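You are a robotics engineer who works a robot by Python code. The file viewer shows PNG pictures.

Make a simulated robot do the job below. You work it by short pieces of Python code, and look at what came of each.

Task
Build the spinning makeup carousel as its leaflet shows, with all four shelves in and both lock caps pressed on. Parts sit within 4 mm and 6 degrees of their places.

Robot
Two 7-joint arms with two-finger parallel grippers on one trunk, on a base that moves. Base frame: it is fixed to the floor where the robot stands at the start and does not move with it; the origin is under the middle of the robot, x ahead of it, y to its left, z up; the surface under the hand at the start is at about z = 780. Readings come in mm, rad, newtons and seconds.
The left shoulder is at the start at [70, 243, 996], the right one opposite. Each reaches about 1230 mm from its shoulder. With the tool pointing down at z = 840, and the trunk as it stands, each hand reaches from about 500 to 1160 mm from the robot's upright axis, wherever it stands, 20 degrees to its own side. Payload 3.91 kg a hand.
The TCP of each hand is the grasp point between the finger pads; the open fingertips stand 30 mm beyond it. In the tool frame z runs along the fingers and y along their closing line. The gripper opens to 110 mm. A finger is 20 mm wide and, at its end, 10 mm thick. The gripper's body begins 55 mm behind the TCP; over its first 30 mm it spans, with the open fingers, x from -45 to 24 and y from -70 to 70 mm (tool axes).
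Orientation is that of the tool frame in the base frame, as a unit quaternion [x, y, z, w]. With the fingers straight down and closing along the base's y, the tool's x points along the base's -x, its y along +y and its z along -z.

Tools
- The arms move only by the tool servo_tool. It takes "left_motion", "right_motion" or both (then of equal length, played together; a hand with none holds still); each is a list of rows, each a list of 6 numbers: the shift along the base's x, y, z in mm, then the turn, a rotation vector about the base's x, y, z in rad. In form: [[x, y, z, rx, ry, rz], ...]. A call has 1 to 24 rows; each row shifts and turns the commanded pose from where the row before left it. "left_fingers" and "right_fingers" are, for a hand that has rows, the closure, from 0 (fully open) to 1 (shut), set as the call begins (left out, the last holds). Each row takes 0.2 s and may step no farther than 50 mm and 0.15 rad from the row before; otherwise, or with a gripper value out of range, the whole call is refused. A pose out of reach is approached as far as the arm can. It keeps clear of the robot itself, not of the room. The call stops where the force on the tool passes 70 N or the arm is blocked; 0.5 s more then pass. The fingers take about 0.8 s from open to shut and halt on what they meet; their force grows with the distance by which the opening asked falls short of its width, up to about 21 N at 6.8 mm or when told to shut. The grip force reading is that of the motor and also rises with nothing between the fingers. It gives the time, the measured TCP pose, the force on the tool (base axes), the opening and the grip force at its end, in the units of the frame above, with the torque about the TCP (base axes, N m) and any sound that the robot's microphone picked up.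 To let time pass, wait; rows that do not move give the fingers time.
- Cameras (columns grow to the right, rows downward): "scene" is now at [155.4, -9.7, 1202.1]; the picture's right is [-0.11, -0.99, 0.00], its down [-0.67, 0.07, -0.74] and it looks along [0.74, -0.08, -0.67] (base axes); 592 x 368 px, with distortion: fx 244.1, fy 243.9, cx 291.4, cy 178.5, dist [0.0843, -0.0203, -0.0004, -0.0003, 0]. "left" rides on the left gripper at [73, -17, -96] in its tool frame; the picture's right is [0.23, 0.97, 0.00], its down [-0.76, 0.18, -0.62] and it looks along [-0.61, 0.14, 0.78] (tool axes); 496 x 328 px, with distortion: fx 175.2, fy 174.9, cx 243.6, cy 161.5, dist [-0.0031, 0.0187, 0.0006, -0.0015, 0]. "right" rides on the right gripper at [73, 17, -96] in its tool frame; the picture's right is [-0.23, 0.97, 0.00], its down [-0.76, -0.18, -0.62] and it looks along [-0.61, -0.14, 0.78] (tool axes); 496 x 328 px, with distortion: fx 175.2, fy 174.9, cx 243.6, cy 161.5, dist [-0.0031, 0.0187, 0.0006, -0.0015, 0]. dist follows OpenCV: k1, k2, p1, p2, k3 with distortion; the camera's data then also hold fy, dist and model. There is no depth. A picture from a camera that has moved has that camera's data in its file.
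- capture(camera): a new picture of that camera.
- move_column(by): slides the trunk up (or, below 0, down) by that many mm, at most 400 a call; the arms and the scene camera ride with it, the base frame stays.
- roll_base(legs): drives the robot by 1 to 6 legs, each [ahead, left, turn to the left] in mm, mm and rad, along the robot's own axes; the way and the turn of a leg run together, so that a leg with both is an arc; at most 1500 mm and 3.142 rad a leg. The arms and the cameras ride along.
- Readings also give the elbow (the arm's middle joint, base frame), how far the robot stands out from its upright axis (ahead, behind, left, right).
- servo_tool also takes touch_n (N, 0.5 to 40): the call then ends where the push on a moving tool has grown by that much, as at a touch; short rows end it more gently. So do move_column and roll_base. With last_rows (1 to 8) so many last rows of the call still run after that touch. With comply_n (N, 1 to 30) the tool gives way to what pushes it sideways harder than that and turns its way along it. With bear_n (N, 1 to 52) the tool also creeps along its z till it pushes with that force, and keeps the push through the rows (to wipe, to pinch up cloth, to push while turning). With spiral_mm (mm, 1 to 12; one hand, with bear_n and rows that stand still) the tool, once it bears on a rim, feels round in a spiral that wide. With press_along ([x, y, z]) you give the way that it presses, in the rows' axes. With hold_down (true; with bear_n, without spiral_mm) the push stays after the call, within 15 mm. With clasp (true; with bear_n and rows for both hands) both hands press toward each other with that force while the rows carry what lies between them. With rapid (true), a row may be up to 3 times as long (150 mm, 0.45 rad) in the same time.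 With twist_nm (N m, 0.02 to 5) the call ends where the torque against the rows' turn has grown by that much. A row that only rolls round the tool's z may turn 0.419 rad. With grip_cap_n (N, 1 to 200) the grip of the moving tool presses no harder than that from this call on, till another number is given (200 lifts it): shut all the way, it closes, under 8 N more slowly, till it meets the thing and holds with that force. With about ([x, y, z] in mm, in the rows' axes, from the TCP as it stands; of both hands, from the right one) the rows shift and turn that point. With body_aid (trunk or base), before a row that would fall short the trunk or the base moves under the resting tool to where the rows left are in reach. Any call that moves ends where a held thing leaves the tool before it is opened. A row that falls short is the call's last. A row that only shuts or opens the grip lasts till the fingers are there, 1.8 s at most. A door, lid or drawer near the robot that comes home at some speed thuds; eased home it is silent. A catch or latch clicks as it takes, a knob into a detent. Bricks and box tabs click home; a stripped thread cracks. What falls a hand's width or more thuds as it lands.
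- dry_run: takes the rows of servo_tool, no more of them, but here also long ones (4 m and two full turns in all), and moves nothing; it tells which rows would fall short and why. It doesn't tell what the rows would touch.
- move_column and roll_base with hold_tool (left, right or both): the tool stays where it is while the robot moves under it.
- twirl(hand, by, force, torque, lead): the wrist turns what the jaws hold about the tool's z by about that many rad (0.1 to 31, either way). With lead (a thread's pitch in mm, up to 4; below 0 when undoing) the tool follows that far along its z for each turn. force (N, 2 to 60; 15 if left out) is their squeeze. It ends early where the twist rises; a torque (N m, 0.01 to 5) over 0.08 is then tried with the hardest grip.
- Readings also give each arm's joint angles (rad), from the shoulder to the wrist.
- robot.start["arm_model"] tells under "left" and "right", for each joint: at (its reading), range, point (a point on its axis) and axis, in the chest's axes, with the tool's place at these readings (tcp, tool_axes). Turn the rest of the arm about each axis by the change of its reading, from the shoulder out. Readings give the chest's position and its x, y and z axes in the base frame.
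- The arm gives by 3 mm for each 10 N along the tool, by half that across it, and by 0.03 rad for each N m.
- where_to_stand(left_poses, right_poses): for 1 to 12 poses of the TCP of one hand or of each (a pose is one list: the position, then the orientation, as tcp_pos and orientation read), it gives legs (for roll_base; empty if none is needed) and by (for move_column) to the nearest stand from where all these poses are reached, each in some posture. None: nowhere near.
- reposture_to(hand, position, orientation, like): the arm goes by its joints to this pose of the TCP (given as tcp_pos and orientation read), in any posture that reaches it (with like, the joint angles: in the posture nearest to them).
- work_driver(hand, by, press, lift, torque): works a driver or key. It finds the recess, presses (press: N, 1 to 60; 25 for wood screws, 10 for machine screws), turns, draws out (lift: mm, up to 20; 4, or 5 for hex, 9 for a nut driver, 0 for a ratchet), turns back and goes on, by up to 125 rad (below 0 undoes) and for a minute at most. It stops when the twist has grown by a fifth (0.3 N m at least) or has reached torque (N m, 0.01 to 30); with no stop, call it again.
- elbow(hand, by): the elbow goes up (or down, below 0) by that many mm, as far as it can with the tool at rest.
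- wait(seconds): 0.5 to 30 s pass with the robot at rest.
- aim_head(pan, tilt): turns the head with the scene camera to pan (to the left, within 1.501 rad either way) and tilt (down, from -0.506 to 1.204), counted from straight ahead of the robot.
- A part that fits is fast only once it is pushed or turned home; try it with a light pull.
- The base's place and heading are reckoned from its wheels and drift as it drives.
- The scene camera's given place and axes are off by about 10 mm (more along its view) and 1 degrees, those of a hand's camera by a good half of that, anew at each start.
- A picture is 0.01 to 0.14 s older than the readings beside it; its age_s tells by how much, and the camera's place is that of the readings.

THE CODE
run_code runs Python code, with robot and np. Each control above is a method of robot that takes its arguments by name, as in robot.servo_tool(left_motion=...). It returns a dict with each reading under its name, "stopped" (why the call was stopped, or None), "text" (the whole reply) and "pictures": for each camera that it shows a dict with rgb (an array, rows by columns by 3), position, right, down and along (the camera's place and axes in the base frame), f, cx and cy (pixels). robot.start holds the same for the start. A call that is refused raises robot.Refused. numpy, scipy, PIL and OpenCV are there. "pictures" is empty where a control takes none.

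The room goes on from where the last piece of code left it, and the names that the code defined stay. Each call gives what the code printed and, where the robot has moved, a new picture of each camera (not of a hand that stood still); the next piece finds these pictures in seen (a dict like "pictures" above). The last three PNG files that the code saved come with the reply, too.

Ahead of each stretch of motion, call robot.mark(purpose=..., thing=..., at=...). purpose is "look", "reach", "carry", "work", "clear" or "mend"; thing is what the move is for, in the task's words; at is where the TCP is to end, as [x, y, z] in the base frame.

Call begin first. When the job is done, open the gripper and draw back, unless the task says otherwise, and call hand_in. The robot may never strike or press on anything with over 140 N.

Request:
begin()

```text
The code runs in /workdir/runs/start0.
t: 0.0
left_tcp_pos: [571.5, 292.9, 1135.2]
left_orientation: [0.001, 1.0, 0.0, -0.001]
left_force: [0.3, 0.1, 0.2]
left_moment: [0.0, 0.01, -0.02]
left_gripper_width: 110.1
left_grip_force: 0.1
left_joint angles: [1.878, 1.035, -1.216, 2.073, 2.037, -2.011, 1.173]
left_elbow: [359.1, 691.0, 1101.0]
right_tcp_pos: [791.7, -310.5, 1114.0]
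right_orientation: [0.001, 1.0, 0.0, -0.001]
right_force: [0.6, -0.5, -0.2]
right_moment: [-0.01, 0.03, -0.02]
right_gripper_width: 109.9
right_grip_force: 0.0
right_joint angles: [1.782, 0.826, -1.271, 1.595, -1.408, 2.012, -2.316]
right_elbow: [454.9, -616.1, 1091.0]
trunk travel left (down, up): [-441.0, 499.0]
robot x, y, heading: [-3.5, 5.3, -0.002]
stands out: [859.0, 270.0, 781.0, 709.0]
chest position: [8.1, 0.3, 994.9]
chest axes: [[1.0, 0.0, -0.009], [0.0, 1.0, -0.0003], [0.009, 0.0003, 1.0]]
head pan, tilt: [-0.106, 0.726]
at 0 s; pictures: scene, right, left
```

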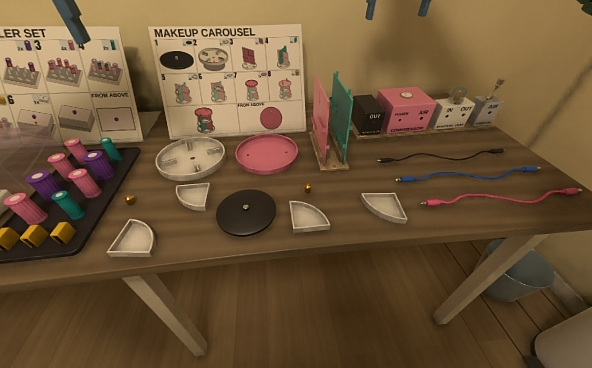

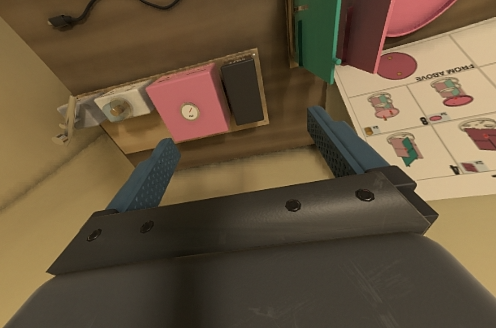

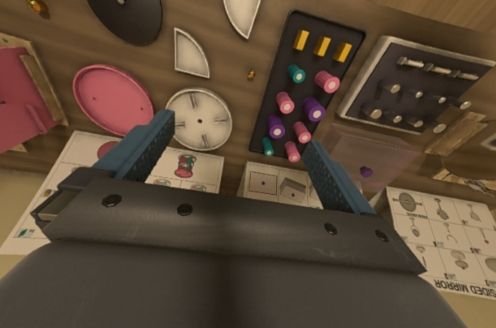

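```python
import cv2, os
from PIL import Image
print(robot.start.keys())
print({k:v for k,v in robot.start.items() if k not in('pictures','text')})
P=robot.start['pictures']
for k,v in P.items(): print(k,{a:b for a,b in v.items() if a!='rgb'})
def crop(pic,x0,y0,x1,y1,s,name):
    im=pic['rgb'] if isinstance(pic,dict) else pic
    c=cv2.resize(im[y0:y1,x0:x1],None,fx=s,fy=s,interpolation=cv2.INTER_CUBIC)
    Image.fromarray(c).save(name)
crop(P['scene'],145,15,315,145,7,'a.png')
crop(P['scene'],95,60,425,265,4,'b.png')
```

```text
dict_keys(['stopped', 'text', 't', 'left_tcp_pos', 'left_orientation', 'left_force', 'left_moment', 'left_gripper_width', 'left_grip_force', 'left_joint angles', 'left_elbow', 'right_tcp_pos', 'right_orientation', 'right_force', 'right_moment', 'right_gripper_width', 'right_grip_force', 'right_joint angles', 'right_elbow', 'trunk travel left (down, up)', 'robot x, y, heading', 'stands out', 'chest position', 'chest axes', 'head pan, tilt', 'pictures', 'arm_model'])
{'stopped': None, 't': 0.0, 'left_tcp_pos': [571.5, 292.9, 1135.2], 'left_orientation': [0.001, 1.0, 0.0, -0.001], 'left_force': [0.3, 0.1, 0.2], 'left_moment': [0.0, 0.01, -0.02], 'left_gripper_width': 110.1, 'left_grip_force': 0.1, 'left_joint angles': [1.878, 1.035, -1.216, 2.073, 2.037, -2.011, 1.173], 'left_elbow': [359.1, 691.0, 1101.0], 'right_tcp_pos': [791.7, -310.5, 1114.0], 'right_orientation': [0.001, 1.0, 0.0, -0.001], 'right_force': [0.6, -0.5, -0.2], 'right_moment': [-0.01, 0.03, -0.02], 'right_gripper_width': 109.9, 'right_grip_force': 0.0, 'right_joint angles': [1.782, 0.826, -1.271, 1.595, -1.408, 2.012, -2.316], 'right_elbow': [454.9, -616.1, 1091.0], 'trunk travel left (down, up)': [-441.0, 499.0], 'robot x, y, heading': [-3.5, 5.3, -0.002], 'stands out': [859.0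, 270.0, 781.0, 709.0], 'chest position': [8.1, 0.3, 994.9], 'chest axes': [[1.0, 0.0, -0.009], [0.0, 1.0, -0.0003], [0.009, 0.0003, 1.0]], 'head pan, tilt': [-0.106, 0.726], 'arm_model': {'left': {'at': [1.8771, 1.03515, -1.21615, 2.07415, 2.03593, -2.01132, 1.17304], 'range': [[-1.15192, 2.96706], [-0.40143, 2.56563], [-2.56563, 2.56563], [0.03491, 2.51327], [-2.86234, 2.86234], [-2.00713, 2.00713], [-3.00197, 3.00197]], 'point': [[61.1, 155.6, 1.3], [61.1, 242.2, 1.4], [139.8, 381.7, 27.1], [347.9, 689.5, 108.6], [430.3, 575.6, 193.1], [546.9, 292.4, 339.7], [547.8, 292.5, 284.7]], 'axis': [[0.0, -1.0, -0.0003], [-0.3101, -0.0003, 0.9507], [-0.4852, -0.8599, -0.1585], [0.5747, -0.177, -0.799], [-0.3433, 0.8342, -0.4317], [-0.9217, -0.3875, -0.0158], [-0.0168, -0.0007, 0.9999]], 'slides': [False, False, False, False, False, False, False], 'tcp': [550.1, 292.6, 149.7], 'tool_axes': [[-0.9999, -0.0002, -0.0168], [-0.0002, 1.0, 0.0007], [0.0168, 0.0007, -0.9999]]}, 'right': {'at': [1.78216, 0.82606, -1.27077, 1.59453, -1.40778, 2.01324, -2.31553], 'range': [[-1.15192, 2.96706], [-0.40143, 2.56563], [-2.56563, 2.56563], [0.03491, 2.51327], [-2.86234, 2.86234], [-2.00713, 2.00713], [-3.00197, 3.00197]], 'point': [[61.1, -156.2, 1.2], [61.1, -242.8, 1.2], [168.4, -362.1, 25.2], [441.8, -616.4, 97.6], [563.6, -537.0, 173.5], [769.0, -311.3, 322.3], [769.9, -311.4, 267.3]], 'axis': [[0.0, -1.0, -0.0003], [0.2185, 0.0003, -0.9758], [0.6615, -0.7353, 0.1479], [-0.4207, -0.2006, 0.8847], [0.605, 0.6646, 0.4384], [-0.7353, 0.6777, -0.0126], [0.017, -0.0001, -0.9999]], 'slides': [False, False, False, False, False, False, False], 'tcp': [772.2, -311.4, 132.3], 'tool_axes': [[-0.9999, -0.0001, -0.017], [-0.0001, 1.0, -0.0001], [0.017, -0.0001, -0.9999]]}}}
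scene {'position': array([ 155.4,   -9.7, 1202.1]), 'right': array([-0.1063, -0.9943,  0.0013]), 'down': array([-0.6664,  0.0703, -0.7423]), 'along': array([ 0.738 , -0.0797, -0.6701]), 'f': 244.1, 'cx': 291.4, 'cy': 178.5, 'fy': 243.9, 'dist': array([ 0.0843, -0.0203, -0.0004, -0.0003,  0.    ]), 'model': 'radial', 'age_s': 0.022}
right {'position': array([ 720.6, -293.6, 1208.6]), 'right': array([ 0.226 ,  0.9742, -0.    ]), 'down': array([ 0.7622, -0.1769,  0.6228]), 'along': array([ 0.6066, -0.1409, -0.7824]), 'f': 175.2, 'cx': 243.6, 'cy': 161.5, 'fy': 174.9, 'dist': array([-0.0031,  0.0187,  0.0006, -0.0015,  0.    ]), 'model': 'radial', 'age_s': 0.025}
left {'position': array([ 497.5,  275.6, 1230.2]), 'right': array([-2.263e-01,  9.741e-01,  4.000e-04]), 'down': array([0.762 , 0.1767, 0.623 ]), 'along': array([ 0.6068,  0.1412, -0.7822]), 'f': 175.2, 'cx': 243.6, 'cy': 161.5, 'fy': 174.9, 'dist': array([-0.0031,  0.0187,  0.0006, -0.0015,  0.    ]), 'model': 'radial', 'age_s': 0.028}
at 0 s; pictures: a.png, b.png
```

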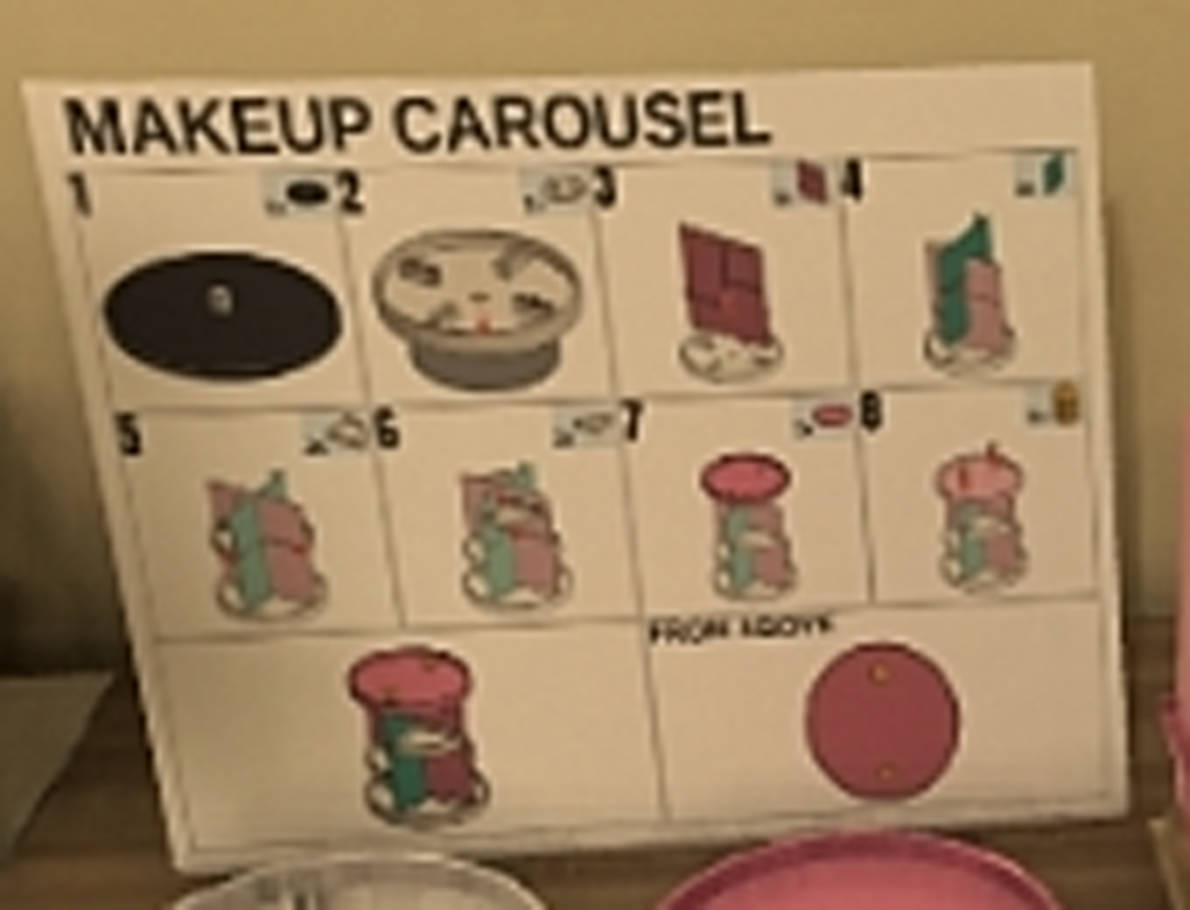

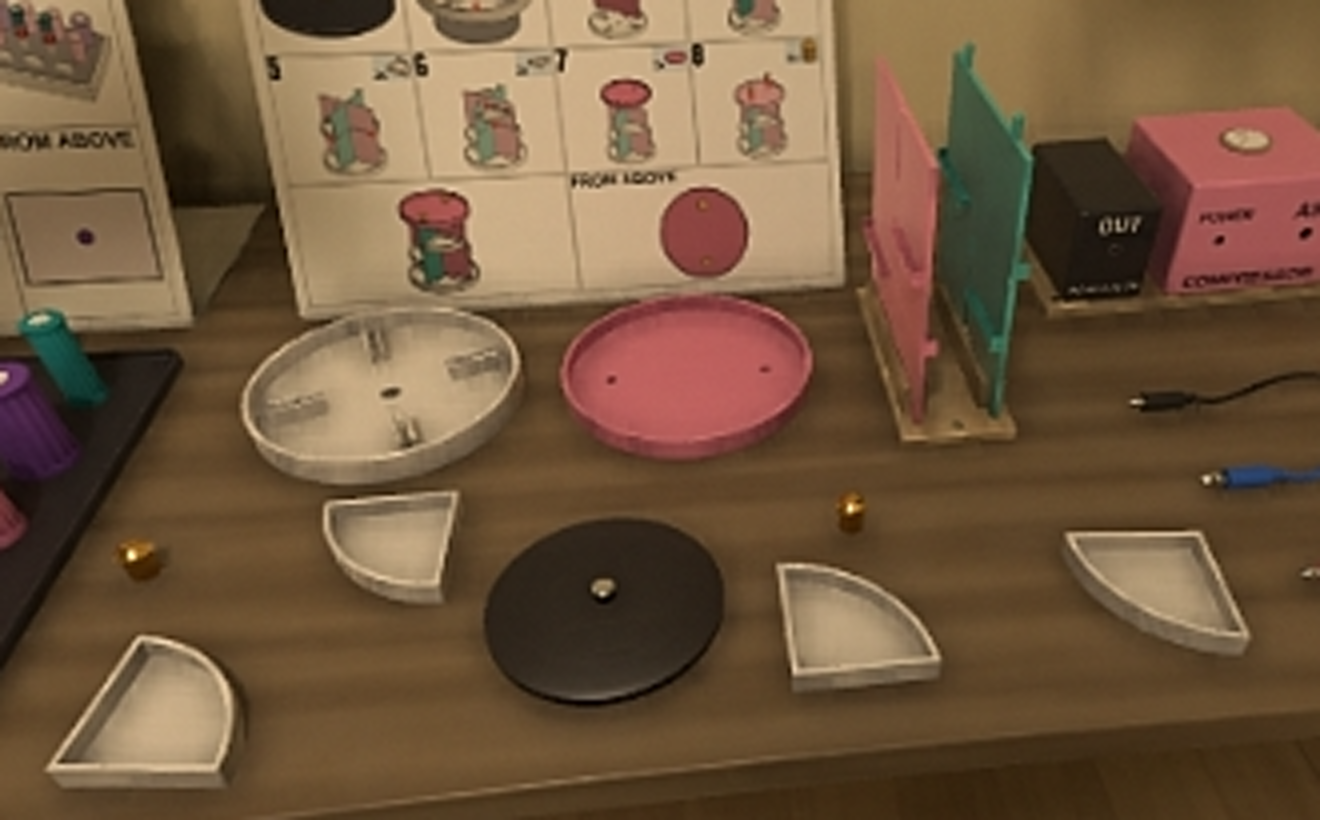

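```python
from scipy.spatial.transform import Rotation as Rot
from scipy.optimize import least_squares
np.set_printoptions(precision=3,suppress=True,linewidth=160)
def Kof(p): return np.array([[p['f'],0,p['cx']],[0,p.get('fy',p['f']),p['cy']],[0,0,1.]])
def Rof(p): 
    R=np.array([p['right'],p['down'],p['along']]).T
    U,_,Vt=np.linalg.svd(R); return U@Vt
def ray(p,uv):
    uv=np.array(uv,float).reshape(-1,1,2)
    n=cv2.undistortPointsIter(uv,Kof(p),np.array(p['dist']),None,None,(cv2.TERM_CRITERIA_COUNT|cv2.TERM_CRITERIA_EPS,50,1e-9)).reshape(-1,2)
    d=np.c_[n,np.ones(len(n))]@Rof(p).T
    return d/np.linalg.norm(d,axis=1,keepdims=True)
def onz(p,uv,z):
    d=ray(p,uv); o=np.array(p['position'])
    t=(z-o[2])/d[:,2]
    return (o+d*t[:,None]).squeeze()
def proj(p,X):
    X=np.array(X,float).reshape(-1,3)
    Xc=(X-np.array(p['position']))@Rof(p)
    uv,_=cv2.projectPoints(Xc,np.zeros(3),np.zeros(3),Kof(p),np.array(p['dist']))
    return uv.reshape(-1,2)
def tri(obs):
    A=np.zeros((3,3));b=np.zeros(3)
    for p,uv in obs:
        d=ray(p,uv)[0];M=np.eye(3)-np.outer(d,d);A+=M;b+=M@np.array(p['position'])
    X=np.linalg.solve(A,b)
    return X,[ (proj(p,X)[0]-uv).round(1) for p,uv in obs]
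S0,L0,R0=P['scene'],P['left'],P['right']
crop(L0,0,0,280,200,5,'a.png')
crop(R0,270,0,496,200,6,'b.png')
crop(S0,300,60,370,180,10,'c.png')
```

```text
at 0 s; pictures: a.png, b.png, c.png
```

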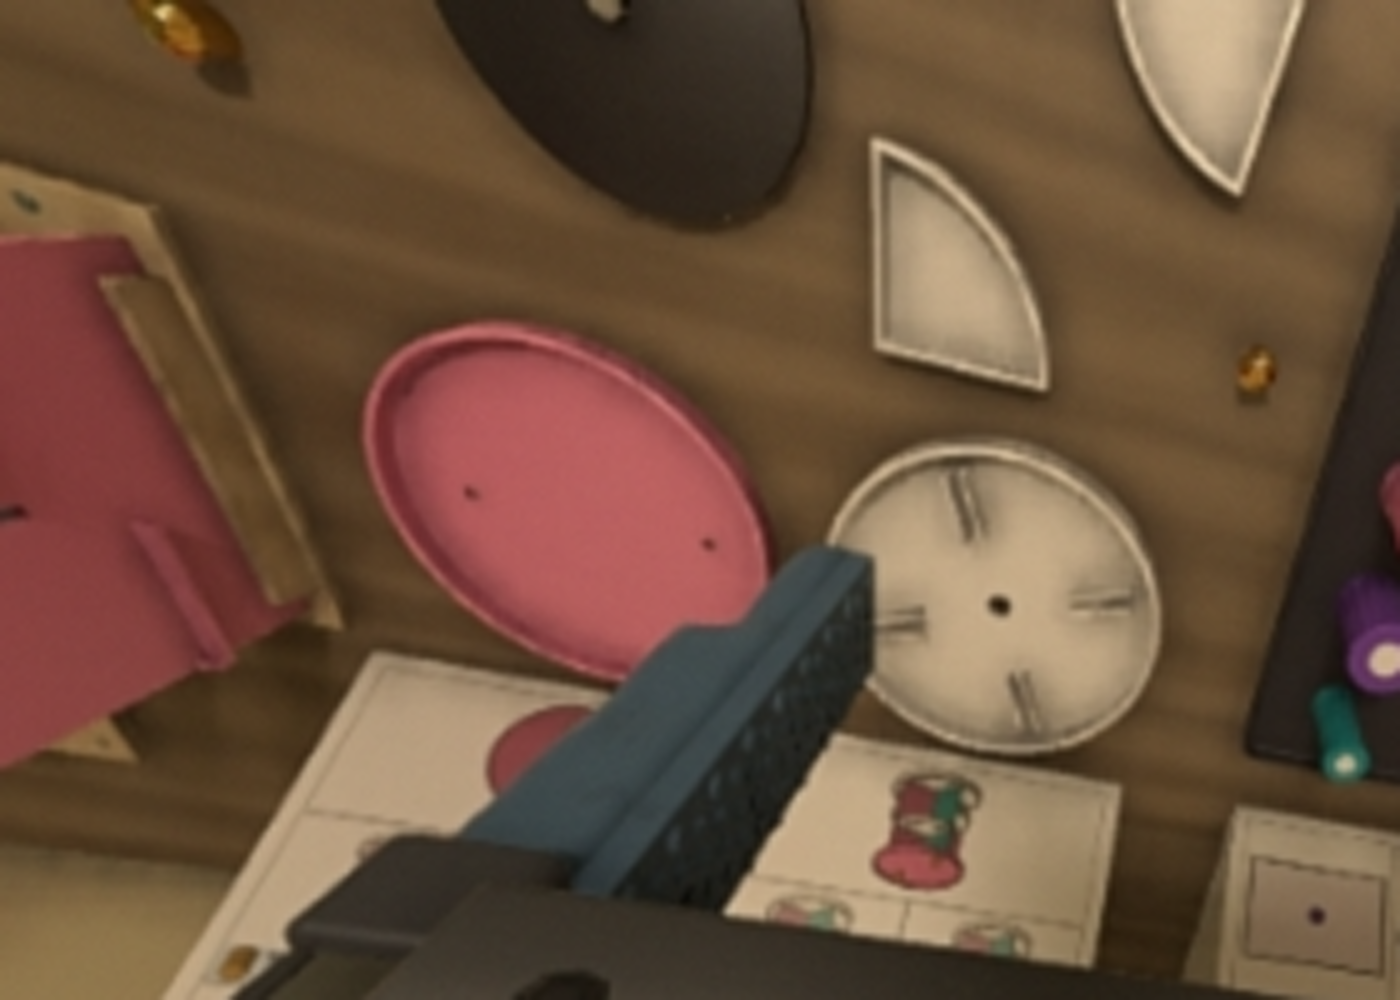

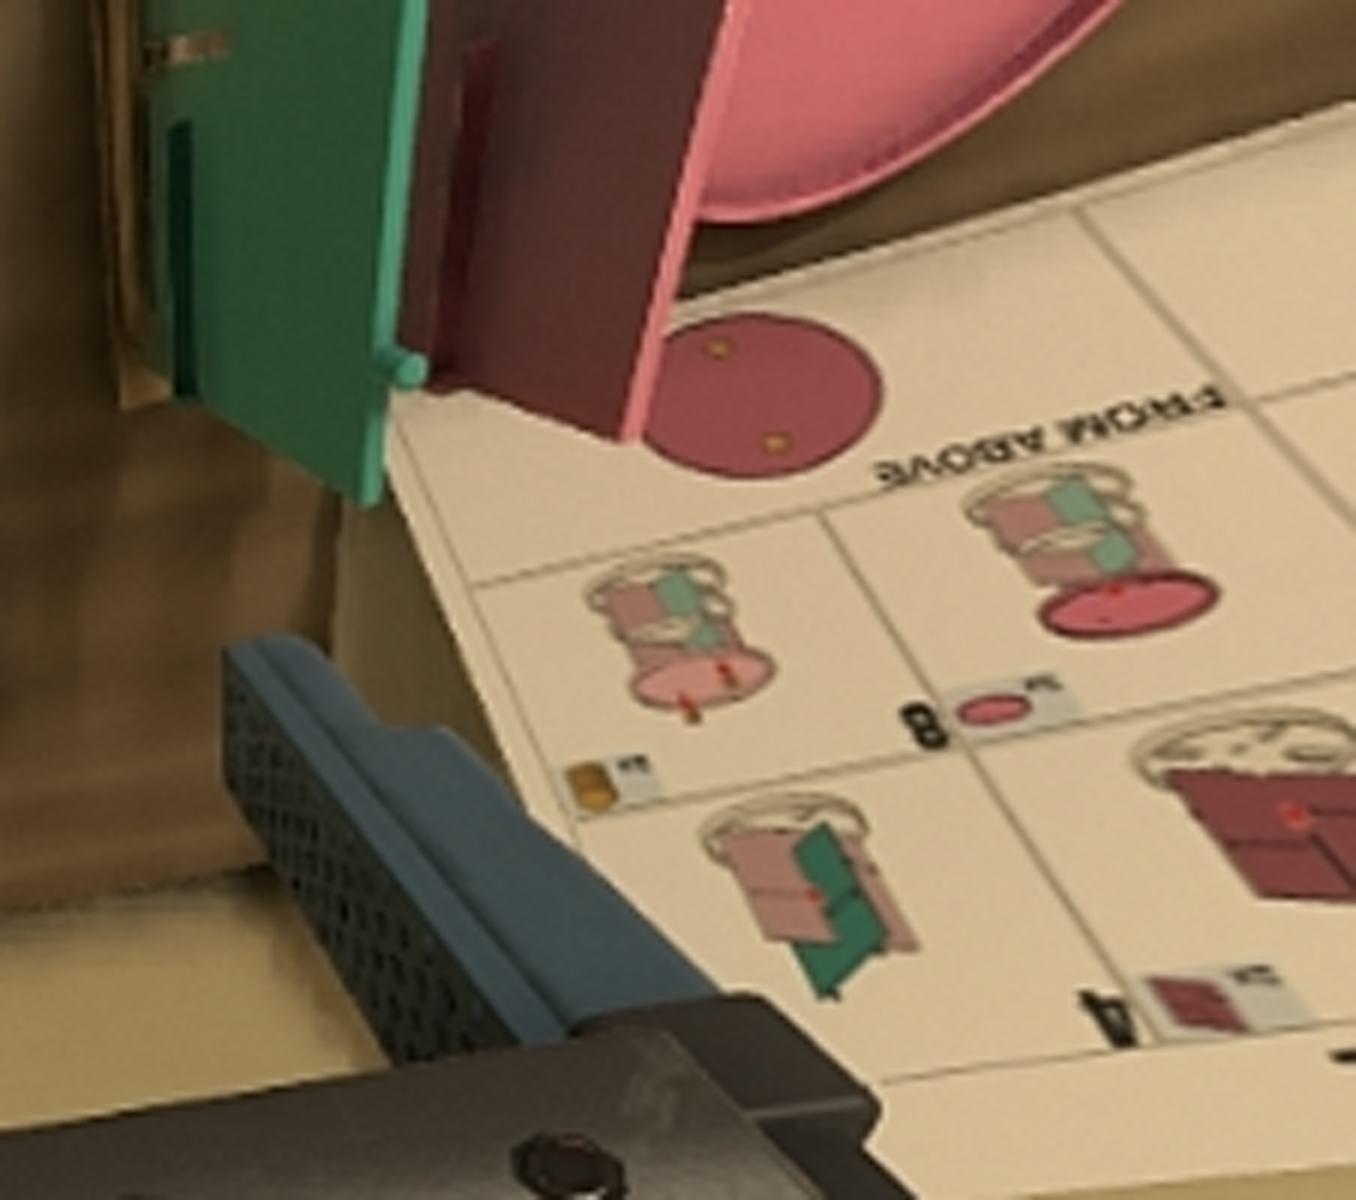

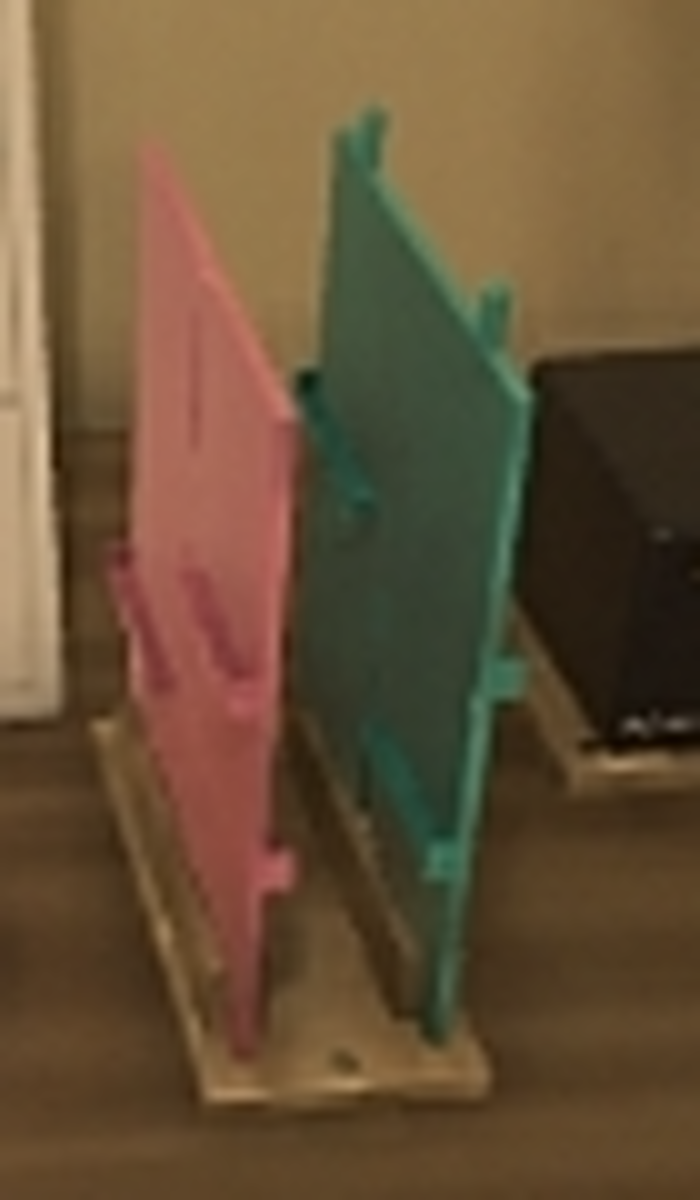

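```python
def c2p(x0,y0,s,pts): return (np.array(pts,float)+0.5)/s-0.5+[x0,y0]
sb=lambda *p: c2p(95,60,4,p)
lb=lambda *p: c2p(0,0,5,p)
sc=lambda *p: c2p(300,60,10,p)
rb=lambda *p: c2p(270,0,6,p)
pairs={'trayhole':((391,392),(999,605)),'tophL':((611,380),(709,544)),'tophR':((765,369),(471,492)),
'shB_apex':((459,492),(876,348)),'shB_1':((323,500),(1047,391)),'shB_2':((441,588),(873,138)),
'capL':((138,558),(1257,370)),'capR':((851,511),(187,28)),'shA_far':((140,636),(1239,197)),'rackNL':((902,436),(152,207)),'rackFL':((857,289),(340,628)),
'leafL':((302,318),(1121,785)),'leafR':((845,285),(372,652))}
for k,(a,b) in pairs.items():
    print(k,*tri([(S0,sb(*a)),(L0,lb(*b))]), onz(S0,sb(*a),780))
for k,(a,b) in {'pinkfar':((150,142),(632,440)),'greenfar':((343,130),(370,503)),'pegfar':((374,106),(408,370))}.items():
    print(k,*tri([(S0,sc(*a)),(R0,rb(*b))]))
```

```text
trayhole [731.462 205.375 783.379] [array([-0.,  0.]), array([-0.1,  0. ])] [736.311 207.021 780.   ]
tophL [731.598  55.07  782.693] [array([-0.1,  0.1]), array([-0.1,  0.1])] [735.726  55.299 780.   ]
tophR [730.541 -55.027 784.272] [array([-0.2,  0.3]), array([-0.4,  0.2])] [737.884 -56.212 780.   ]
shB_apex [614.555 143.08  789.99 ] [array([-0.2,  0.2]), array([-0.3,  0.2])] [626.445 146.327 780.   ]
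shB_1 [614.067 220.476 791.956] [array([-0.1,  0.1]), array([-0.1,  0.1])] [627.769 226.959 780.   ]
shB_2 [538.423 142.793 787.587] [array([-0.3,  0.3]), array([-0.4,  0.2])] [546.198 145.005 780.   ]
capL [584.667 313.773 784.14 ] [array([-0.,  0.]), array([-0.,  0.])] [588.973 316.92  780.   ]
capR [571.862 -92.375 789.18 ] [array([-0.5,  0.7]), array([-1.3,  0.3])] [583.429 -95.833 780.   ]
shA_far [522.818 289.617 787.502] [array([-0.2,  0.1]), array([-0.2,  0.1])] [529.747 294.702 780.   ]
rackNL [ 636.609 -135.523  789.142] [array([-0.8,  1.1]), array([-2.2,  0.6])] [ 651.714 -141.256  780.   ]
rackFL [ 823.48  -137.522  790.112] [array([-0.,  0.]), array([-0.,  0.])] [ 839.982 -140.708  780.   ]
leafL [842.255 291.027 778.009] [array([ 0.2, -0.2]), array([ 0.2, -0.1])] [838.017 289.963 780.   ]
leafR [ 838.978 -130.644  785.364] [array([ 0.1, -0.1]), array([ 0.1, -0.1])] [ 847.141 -131.911  780.   ]
pinkfar [ 807.711 -143.068  969.812] [array([0.9, 0.9]), array([2.8, 0.8])]
greenfar [ 807.625 -194.613  970.812] [array([1.1, 0.8]), array([2.7, 0.9])]
pegfar [ 779.941 -194.808  985.491] [array([1.4, 1. ]), array([3.9, 1.1])]
at 0 s; pictures: none, as the robot has not moved
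```

```python
def rect(p,z,xr,yr,s=3,grid=20,name=None):
    # top view: up = +x, left=+y
    xs=np.arange(xr[1],xr[0],-1/s); ys=np.arange(yr[1],yr[0],-1/s)
    X,Y=np.meshgrid(xs,ys,indexing='ij')
    W=np.c_[X.ravel(),Y.ravel(),np.full(X.size,z)]
    uv=fproj(p,W).astype(np.float32).reshape(len(xs),len(ys),2)
    im=cv2.remap(p['rgb'],uv[...,0],uv[...,1],cv2.INTER_CUBIC).copy()
    if grid:
        ov=im.copy()
        for x in range(int(np.ceil(xr[0]/grid))*grid,int(xr[1])+1,grid):
            r=int(round((xr[1]-x)*s)); cv2.line(ov,(0,r),(im.shape[1],r),(0,255,255),1); cv2.putText(im,str(x),(2,r-2),0,0.4,(255,255,0),1);cv2.putText(ov,str(x),(2,r-2),0,0.4,(255,255,0),1)
        for y in range(int(np.ceil(yr[0]/grid))*grid,int(yr[1])+1,grid):
            c=int(round((yr[1]-y)*s)); cv2.line(ov,(c,0),(c,im.shape[0]),(0,255,255),1); cv2.putText(im,str(y),(c+2,12),0,0.4,(255,255,0),1);cv2.putText(ov,str(y),(c+2,12),0,0.4,(255,255,0),1)
        im=cv2.addWeighted(im,0.78,ov,0.22,0)
    if name: Image.fromarray(im).save(name)
    return im
def fproj(p,X):
    Xc=(np.array(X,float).reshape(-1,3)-np.array(p['position']))@Rof(p)
    z=np.maximum(Xc[:,2],1e-3);x=Xc[:,0]/z;y=Xc[:,1]/z
    k1,k2,p1,p2,k3=p['dist']; r2=np.minimum(x*x+y*y,4.5); g=1+k1*r2+k2*r2*r2
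    xd=x*g+2*p1*x*y+p2*(r2+2*x*x); yd=y*g+p1*(r2+2*y*y)+2*p2*x*y
    return np.c_[p['f']*xd+p['cx'],p['fy']*yd+p['cy']]
rect(S0,791,(400,880),(-320,360),2,20,'a.png');rect(L0,791,(400,880),(-320,360),2,20,'b.png')
```

```text
at 0 s; pictures: a.png, b.png
```

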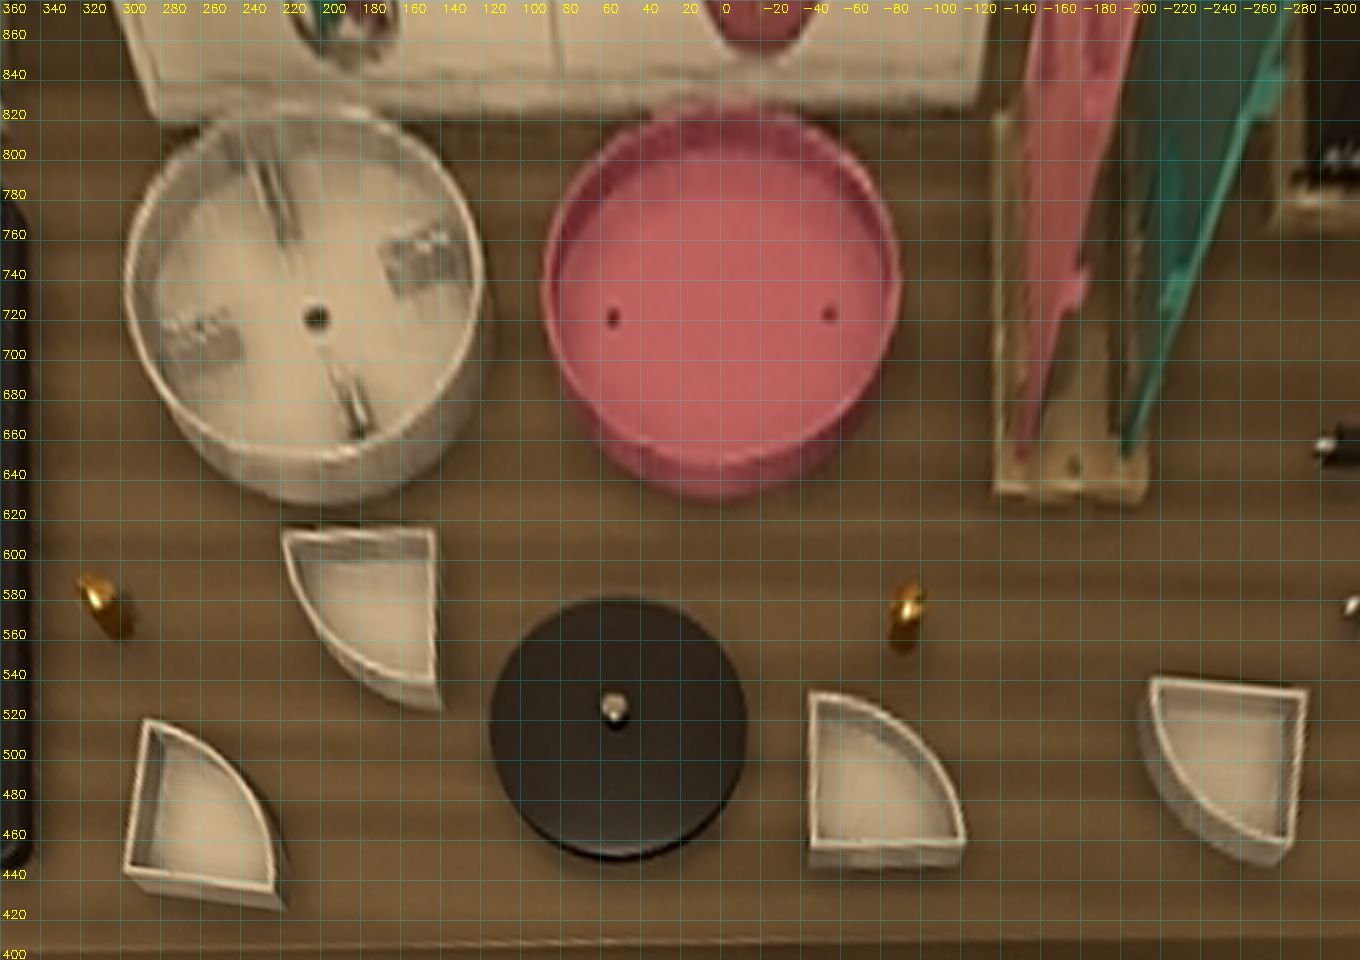

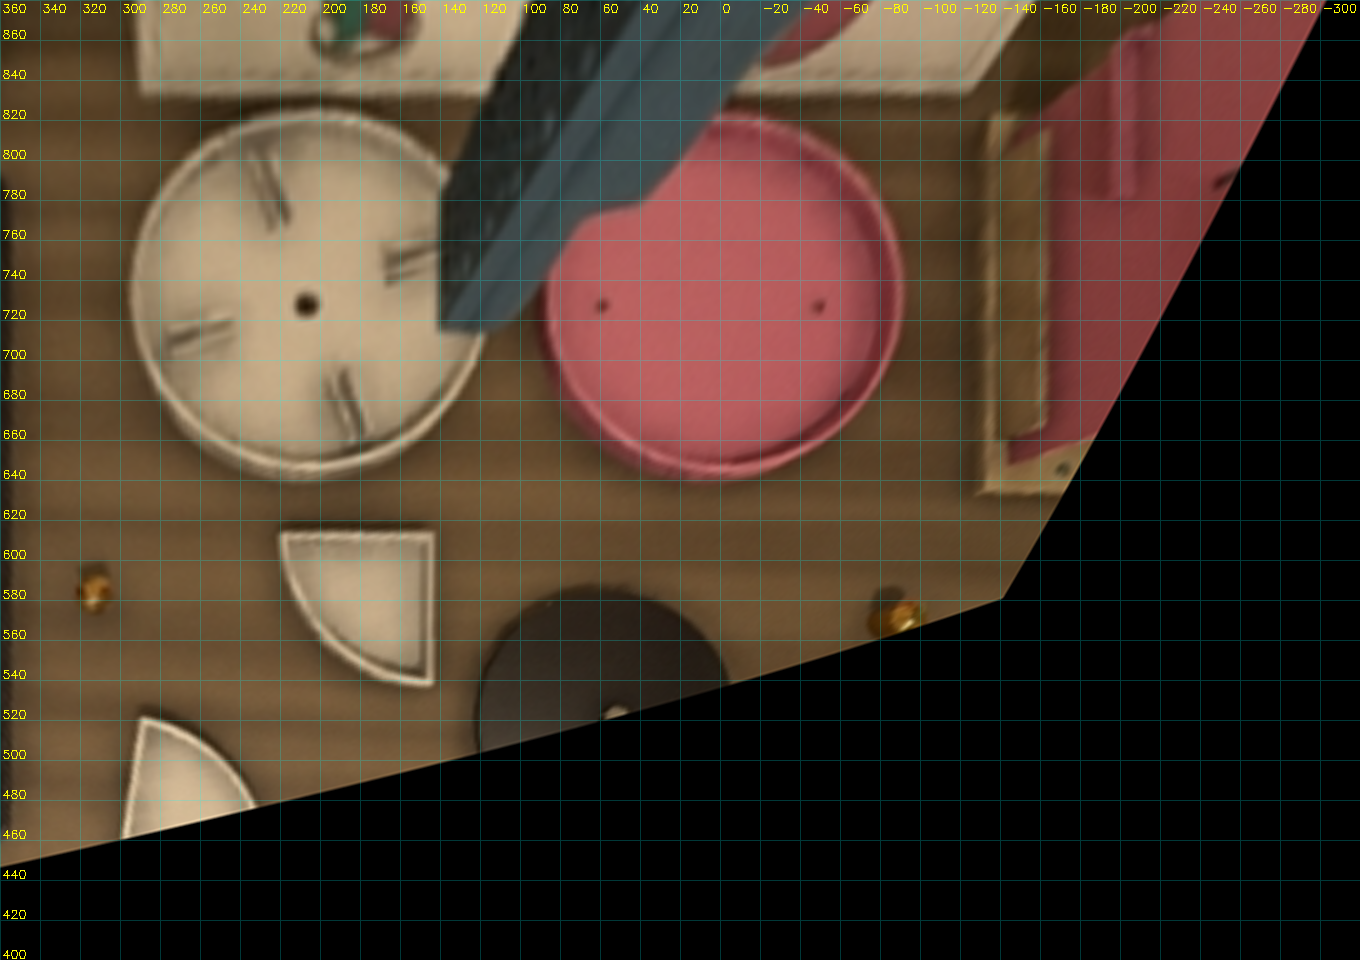

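```python
def onplane(p,uv,n,d0):
    d=ray(p,uv); o=np.array(p['position']); n=np.array(n,float)
    t=(d0-o@n)/(d@n); return (o+d*t[:,None]).squeeze()
for k,a in {'ptop':(288,415),'pbot':(243,1055),'phi':(245,697),'plo':(280,872),'gtop':(523,398),'gbot':(437,1042),'ghi':(507,680),'glo':(440,860)}.items():
    print(k,onplane(S0,sc(*a),[1,0,0],651))
for k,a in {'ptopf':(150,142),'gtopf':(343,130),'plo':(118,553),'ghi':(305,378)}.items():
    print(k,onplane(S0,sc(*a),[1,0,0],811))
print(onplane(S0,sc(497,288),[1,0,0],676),onplane(S0,sc(374,106),[1,0,0],786))
print(onplane(S0,sc(193,450),[1,0,0],731),onplane(S0,sc(203,265),[1,0,0],731))
for a in [(20,512),(135,523),(155,523),(205,668),(232,660),(130,238),(310,605),(100,278),(165,278)]:
    print(a,onplane(L0,lb(*a),[0,1,0],-146))
for a in [(228,42),(148,58),(178,122),(185,395),(370,503),(408,370),(388,358)]:
    print(a,onplane(R0,rb(*a),[0,1,0],-199))
print([m for m in dir(robot) if not m.startswith('_')])
crop(L0,0,80,496,328,3,'a.png');crop(R0,0,80,496,328,3,'b.png')
```

```text
ptop [ 651.    -143.175  969.828]
pbot [ 651.    -150.171  792.19 ]
phi [ 651.    -140.414  901.19 ]
plo [ 651.    -154.103  850.604]
gtop [ 651.    -194.634  970.69 ]
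gbot [ 651.    -202.765  792.097]
ghi [ 651.    -203.187  901.445]
glo [ 651.    -194.733  851.104]
ptopf [ 811.    -141.088  970.951]
gtopf [ 811.    -192.349  971.723]
plo [ 811.    -139.593  855.098]
ghi [ 811.    -189.963  905.428]
[ 676.    -193.537  984.438] [ 786.    -192.599  985.886]
[ 731.    -141.264  924.473] [ 731.    -139.87   970.626]
(20, 512) [ 731.808 -146.     877.395]
(135, 523) [ 747.417 -146.     844.793]
(155, 523) [ 749.868 -146.     837.831]
(205, 668) [ 815.947 -146.     851.381]
(232, 660) [ 818.371 -146.     839.035]
(130, 238) [ 649.049 -146.     787.779]
(310, 605) [ 811.433 -146.     790.965]
(100, 278) [ 661.146 -146.     806.602]
(165, 278) [ 663.241 -146.     782.575]
(228, 42) [ 725.749 -199.     866.807]
(148, 58) [ 724.935 -199.     781.45 ]
(178, 122) [ 740.351 -199.     817.012]
(185, 395) [ 811.203 -199.     818.594]
(370, 503) [ 804.877 -199.     973.078]
(408, 370) [ 777.85  -199.     985.261]
(388, 358) [ 777.227 -199.     975.941]
['Refused', 'start']
at 0 s; pictures: a.png, b.png
```

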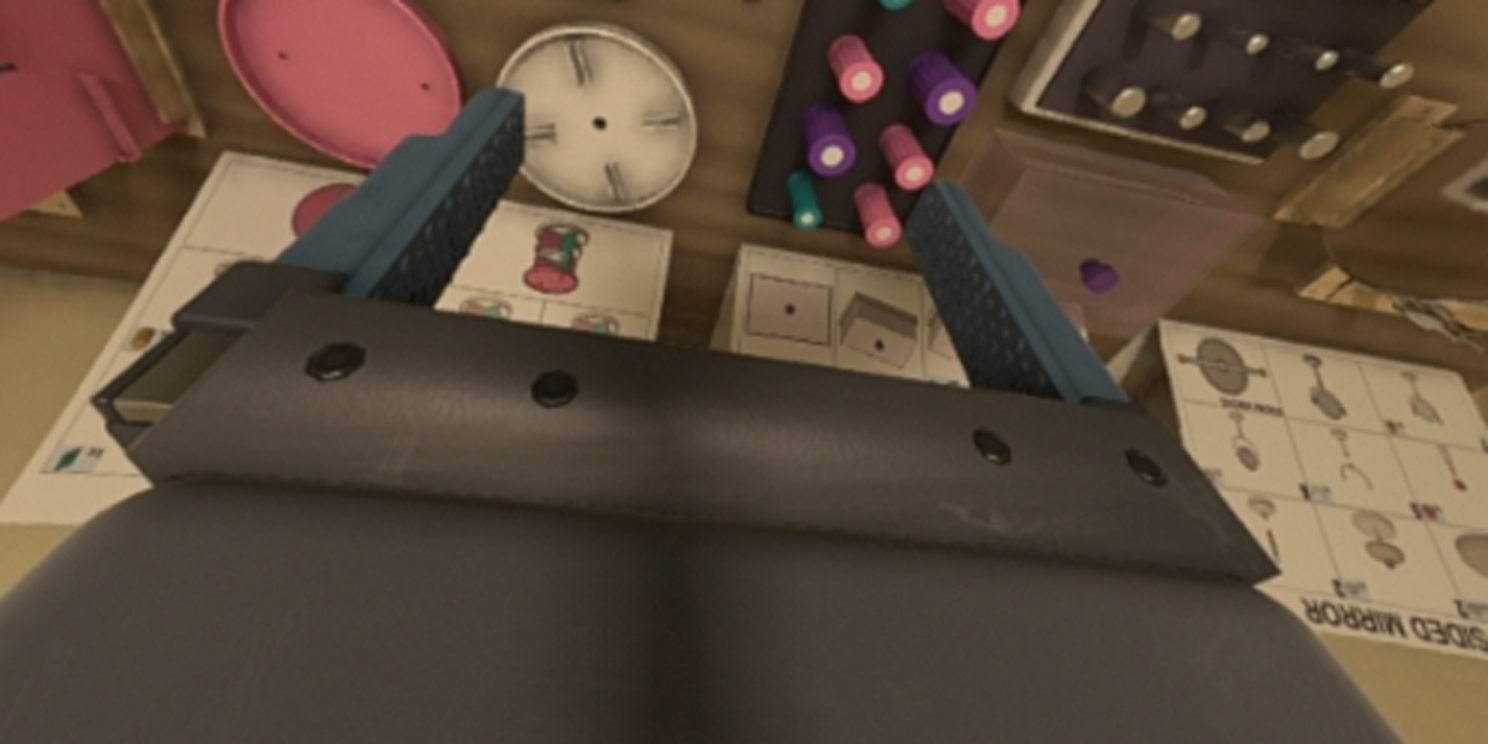

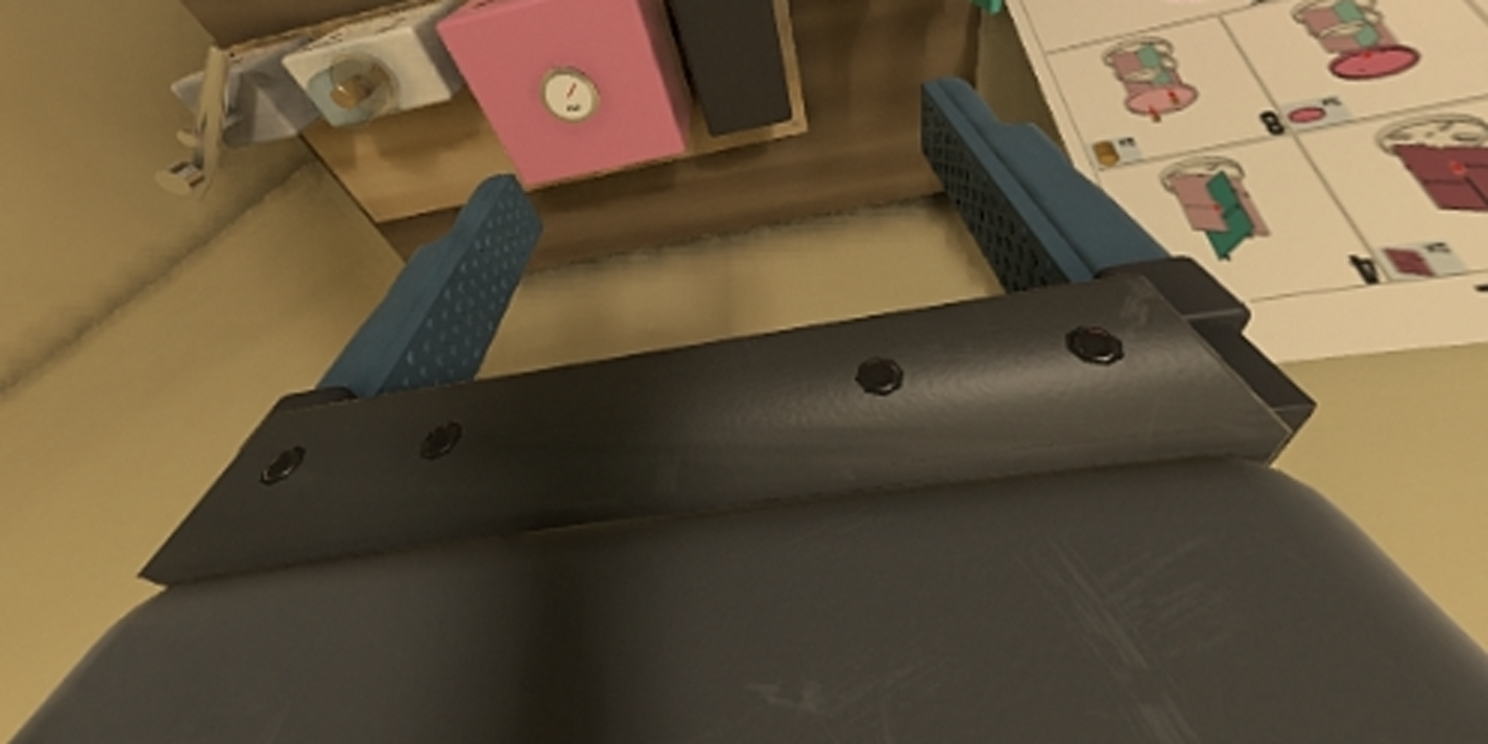

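```python
AM=robot.start['arm_model']
def fk(side,q,full=False):
    m=AM[side];R=np.eye(3);t=np.zeros(3);pts=[];axs=[]
    for i in range(7):
        a=np.array(m['axis'][i]);a=a/np.linalg.norm(a);p=np.array(m['point'][i])
        pts.append(R@p+t);axs.append(R@a)
        Ri=cv2.Rodrigues(a*(q[i]-m['at'][i]))[0]
        t=R@(p-Ri@p)+t;R=R@Ri
    Rt=R@np.array(m['tool_axes']).T;pt=R@np.array(m['tcp'])+t
    return (pt,Rt,np.array(pts),np.array(axs)) if full else (pt,Rt)
RD=np.diag([-1.,1,-1])
def Rz(a): return Rot.from_euler('z',a,degrees=True).as_matrix()
def Ry(a): return Rot.from_euler('y',a,degrees=True).as_matrix()
def Rx(a): return Rot.from_euler('x',a,degrees=True).as_matrix()
def ori(yaw,tilt=0): return Rz(yaw)@Ry(-tilt)@RD   # tilt>0: fingers point toward yaw direction
def quat(R): return Rot.from_matrix(R).as_quat().round(5).tolist()
def pose(p,R): return list(map(float,p))+quat(R)
print(ori(0,60)[:,2])
Lp=[pose((731,290,815),ori(0)),pose((547,132,828),ori(-19)),pose((492,236,815),ori(37)),pose((560,197,815),ori(45)),pose((463,-5,945),ori(-45)),pose((577,109,945),ori(-45)),pose((584,313,815),ori(0)),pose((465,52,1015),ori(-45))]
Rp=[pose((731,-146,960),ori(0)),pose((520,52,965),ori(90)),pose((520,52,1165),ori(0)),pose((520,52,965),ori(0)),pose((495,-117,808),ori(45,60)),pose((470,-253,808),ori(45,60)),pose((445,90,885),ori(45,60)),pose((560,-23,885),ori(45,60)),pose((731,-85,815),ori(0))]
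r=robot.where_to_stand(left_poses=Lp,right_poses=Rp);print(r['text'])
for p_ in Lp: print('L',p_[:3],robot.where_to_stand(left_poses=[p_])['text'])
for p_ in Rp: print('R',p_[:3],robot.where_to_stand(right_poses=[p_])['text'])
# housing in tool frame
def toolcam(p,r,side):
    Rt=Rot.from_quat(r[side+'_orientation']).as_matrix();t=np.array(r[side+'_tcp_pos'])
    q=dict(p);q['position']=Rt.T@(p['position']-t)
    for k in('right','down','along'):q[k]=Rt.T@p[k]
    return q
TL=toolcam(L0,robot.start,'left');TR=toolcam(R0,robot.start,'right')
print(TL['position'],Rof(TL),TR['position'],Rof(TR))
for a in [(290,292),(1130,403),(130,447),(1278,572)]: print(onplane(TL,c2p(0,80,3,a),[1,0,0],24),onplane(TL,c2p(0,80,3,a),[1,0,0],15))
for a in [(523,95),(523,165)]: print(onplane(TL,c2p(0,80,3,a),[0,0,1],30))
for a in [(933,183),(905,228)]: print(onplane(TL,c2p(0,80,3,a),[0,0,1],30))
```

```text
[ 0.866  0.    -0.5  ]
legs: []
by: 200.0
L [731.0, 290.0, 815.0] legs: []
by: 0.0
L [547.0, 132.0, 828.0] legs: []
by: 0.0
L [492.0, 236.0, 815.0] legs: []
by: 0.0
L [560.0, 197.0, 815.0] legs: []
by: 0.0
L [463.0, -5.0, 945.0] legs: []
by: 0.0
L [577.0, 109.0, 945.0] legs: []
by: 0.0
L [584.0, 313.0, 815.0] legs: []
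by: 0.0
L [465.0, 52.0, 1015.0] legs: []
by: 0.0
R [731.0, -146.0, 960.0] legs: []
by: 0.0
R [520.0, 52.0, 965.0] legs: []
by: 0.0
R [520.0, 52.0, 1165.0] legs: []
by: 0.0
R [520.0, 52.0, 965.0] legs: []
by: 0.0
R [495.0, -117.0, 808.0] legs: [[-75.0, 0.0, 0.0]]
by: 0.0
R [470.0, -253.0, 808.0] legs: []
by: 200.0
R [445.0, 90.0, 885.0] legs: [[-75.0, 0.0, 0.0]]
by: 0.0
R [560.0, -23.0, 885.0] legs: []
by: -100.0
R [731.0, -85.0, 815.0] legs: []
by: 0.0
[ 74.155 -17.448 -94.852] [[ 0.228 -0.76  -0.608]
 [ 0.974  0.178  0.142]
 [ 0.    -0.625  0.781]] [ 71.323  16.758 -94.458] [[-0.224 -0.761 -0.608]
 [ 0.975 -0.175 -0.14 ]
 [-0.    -0.624  0.781]]
[ 24.    -55.262 -52.698] [ 15.    -62.047 -45.133]
[ 24.     53.028 -49.849] [ 15.     65.675 -41.773]
[ 24.    -55.55  -70.721] [ 15.    -62.387 -66.39 ]
[ 24.     56.615 -70.619] [ 15.     69.905 -66.271]
[ 11.654 -55.764  30.   ]
[ -8.715 -56.038  30.   ]
[11.438 54.728 30.   ]
[-4.829 53.836 30.   ]
at 0 s; pictures: scene
```

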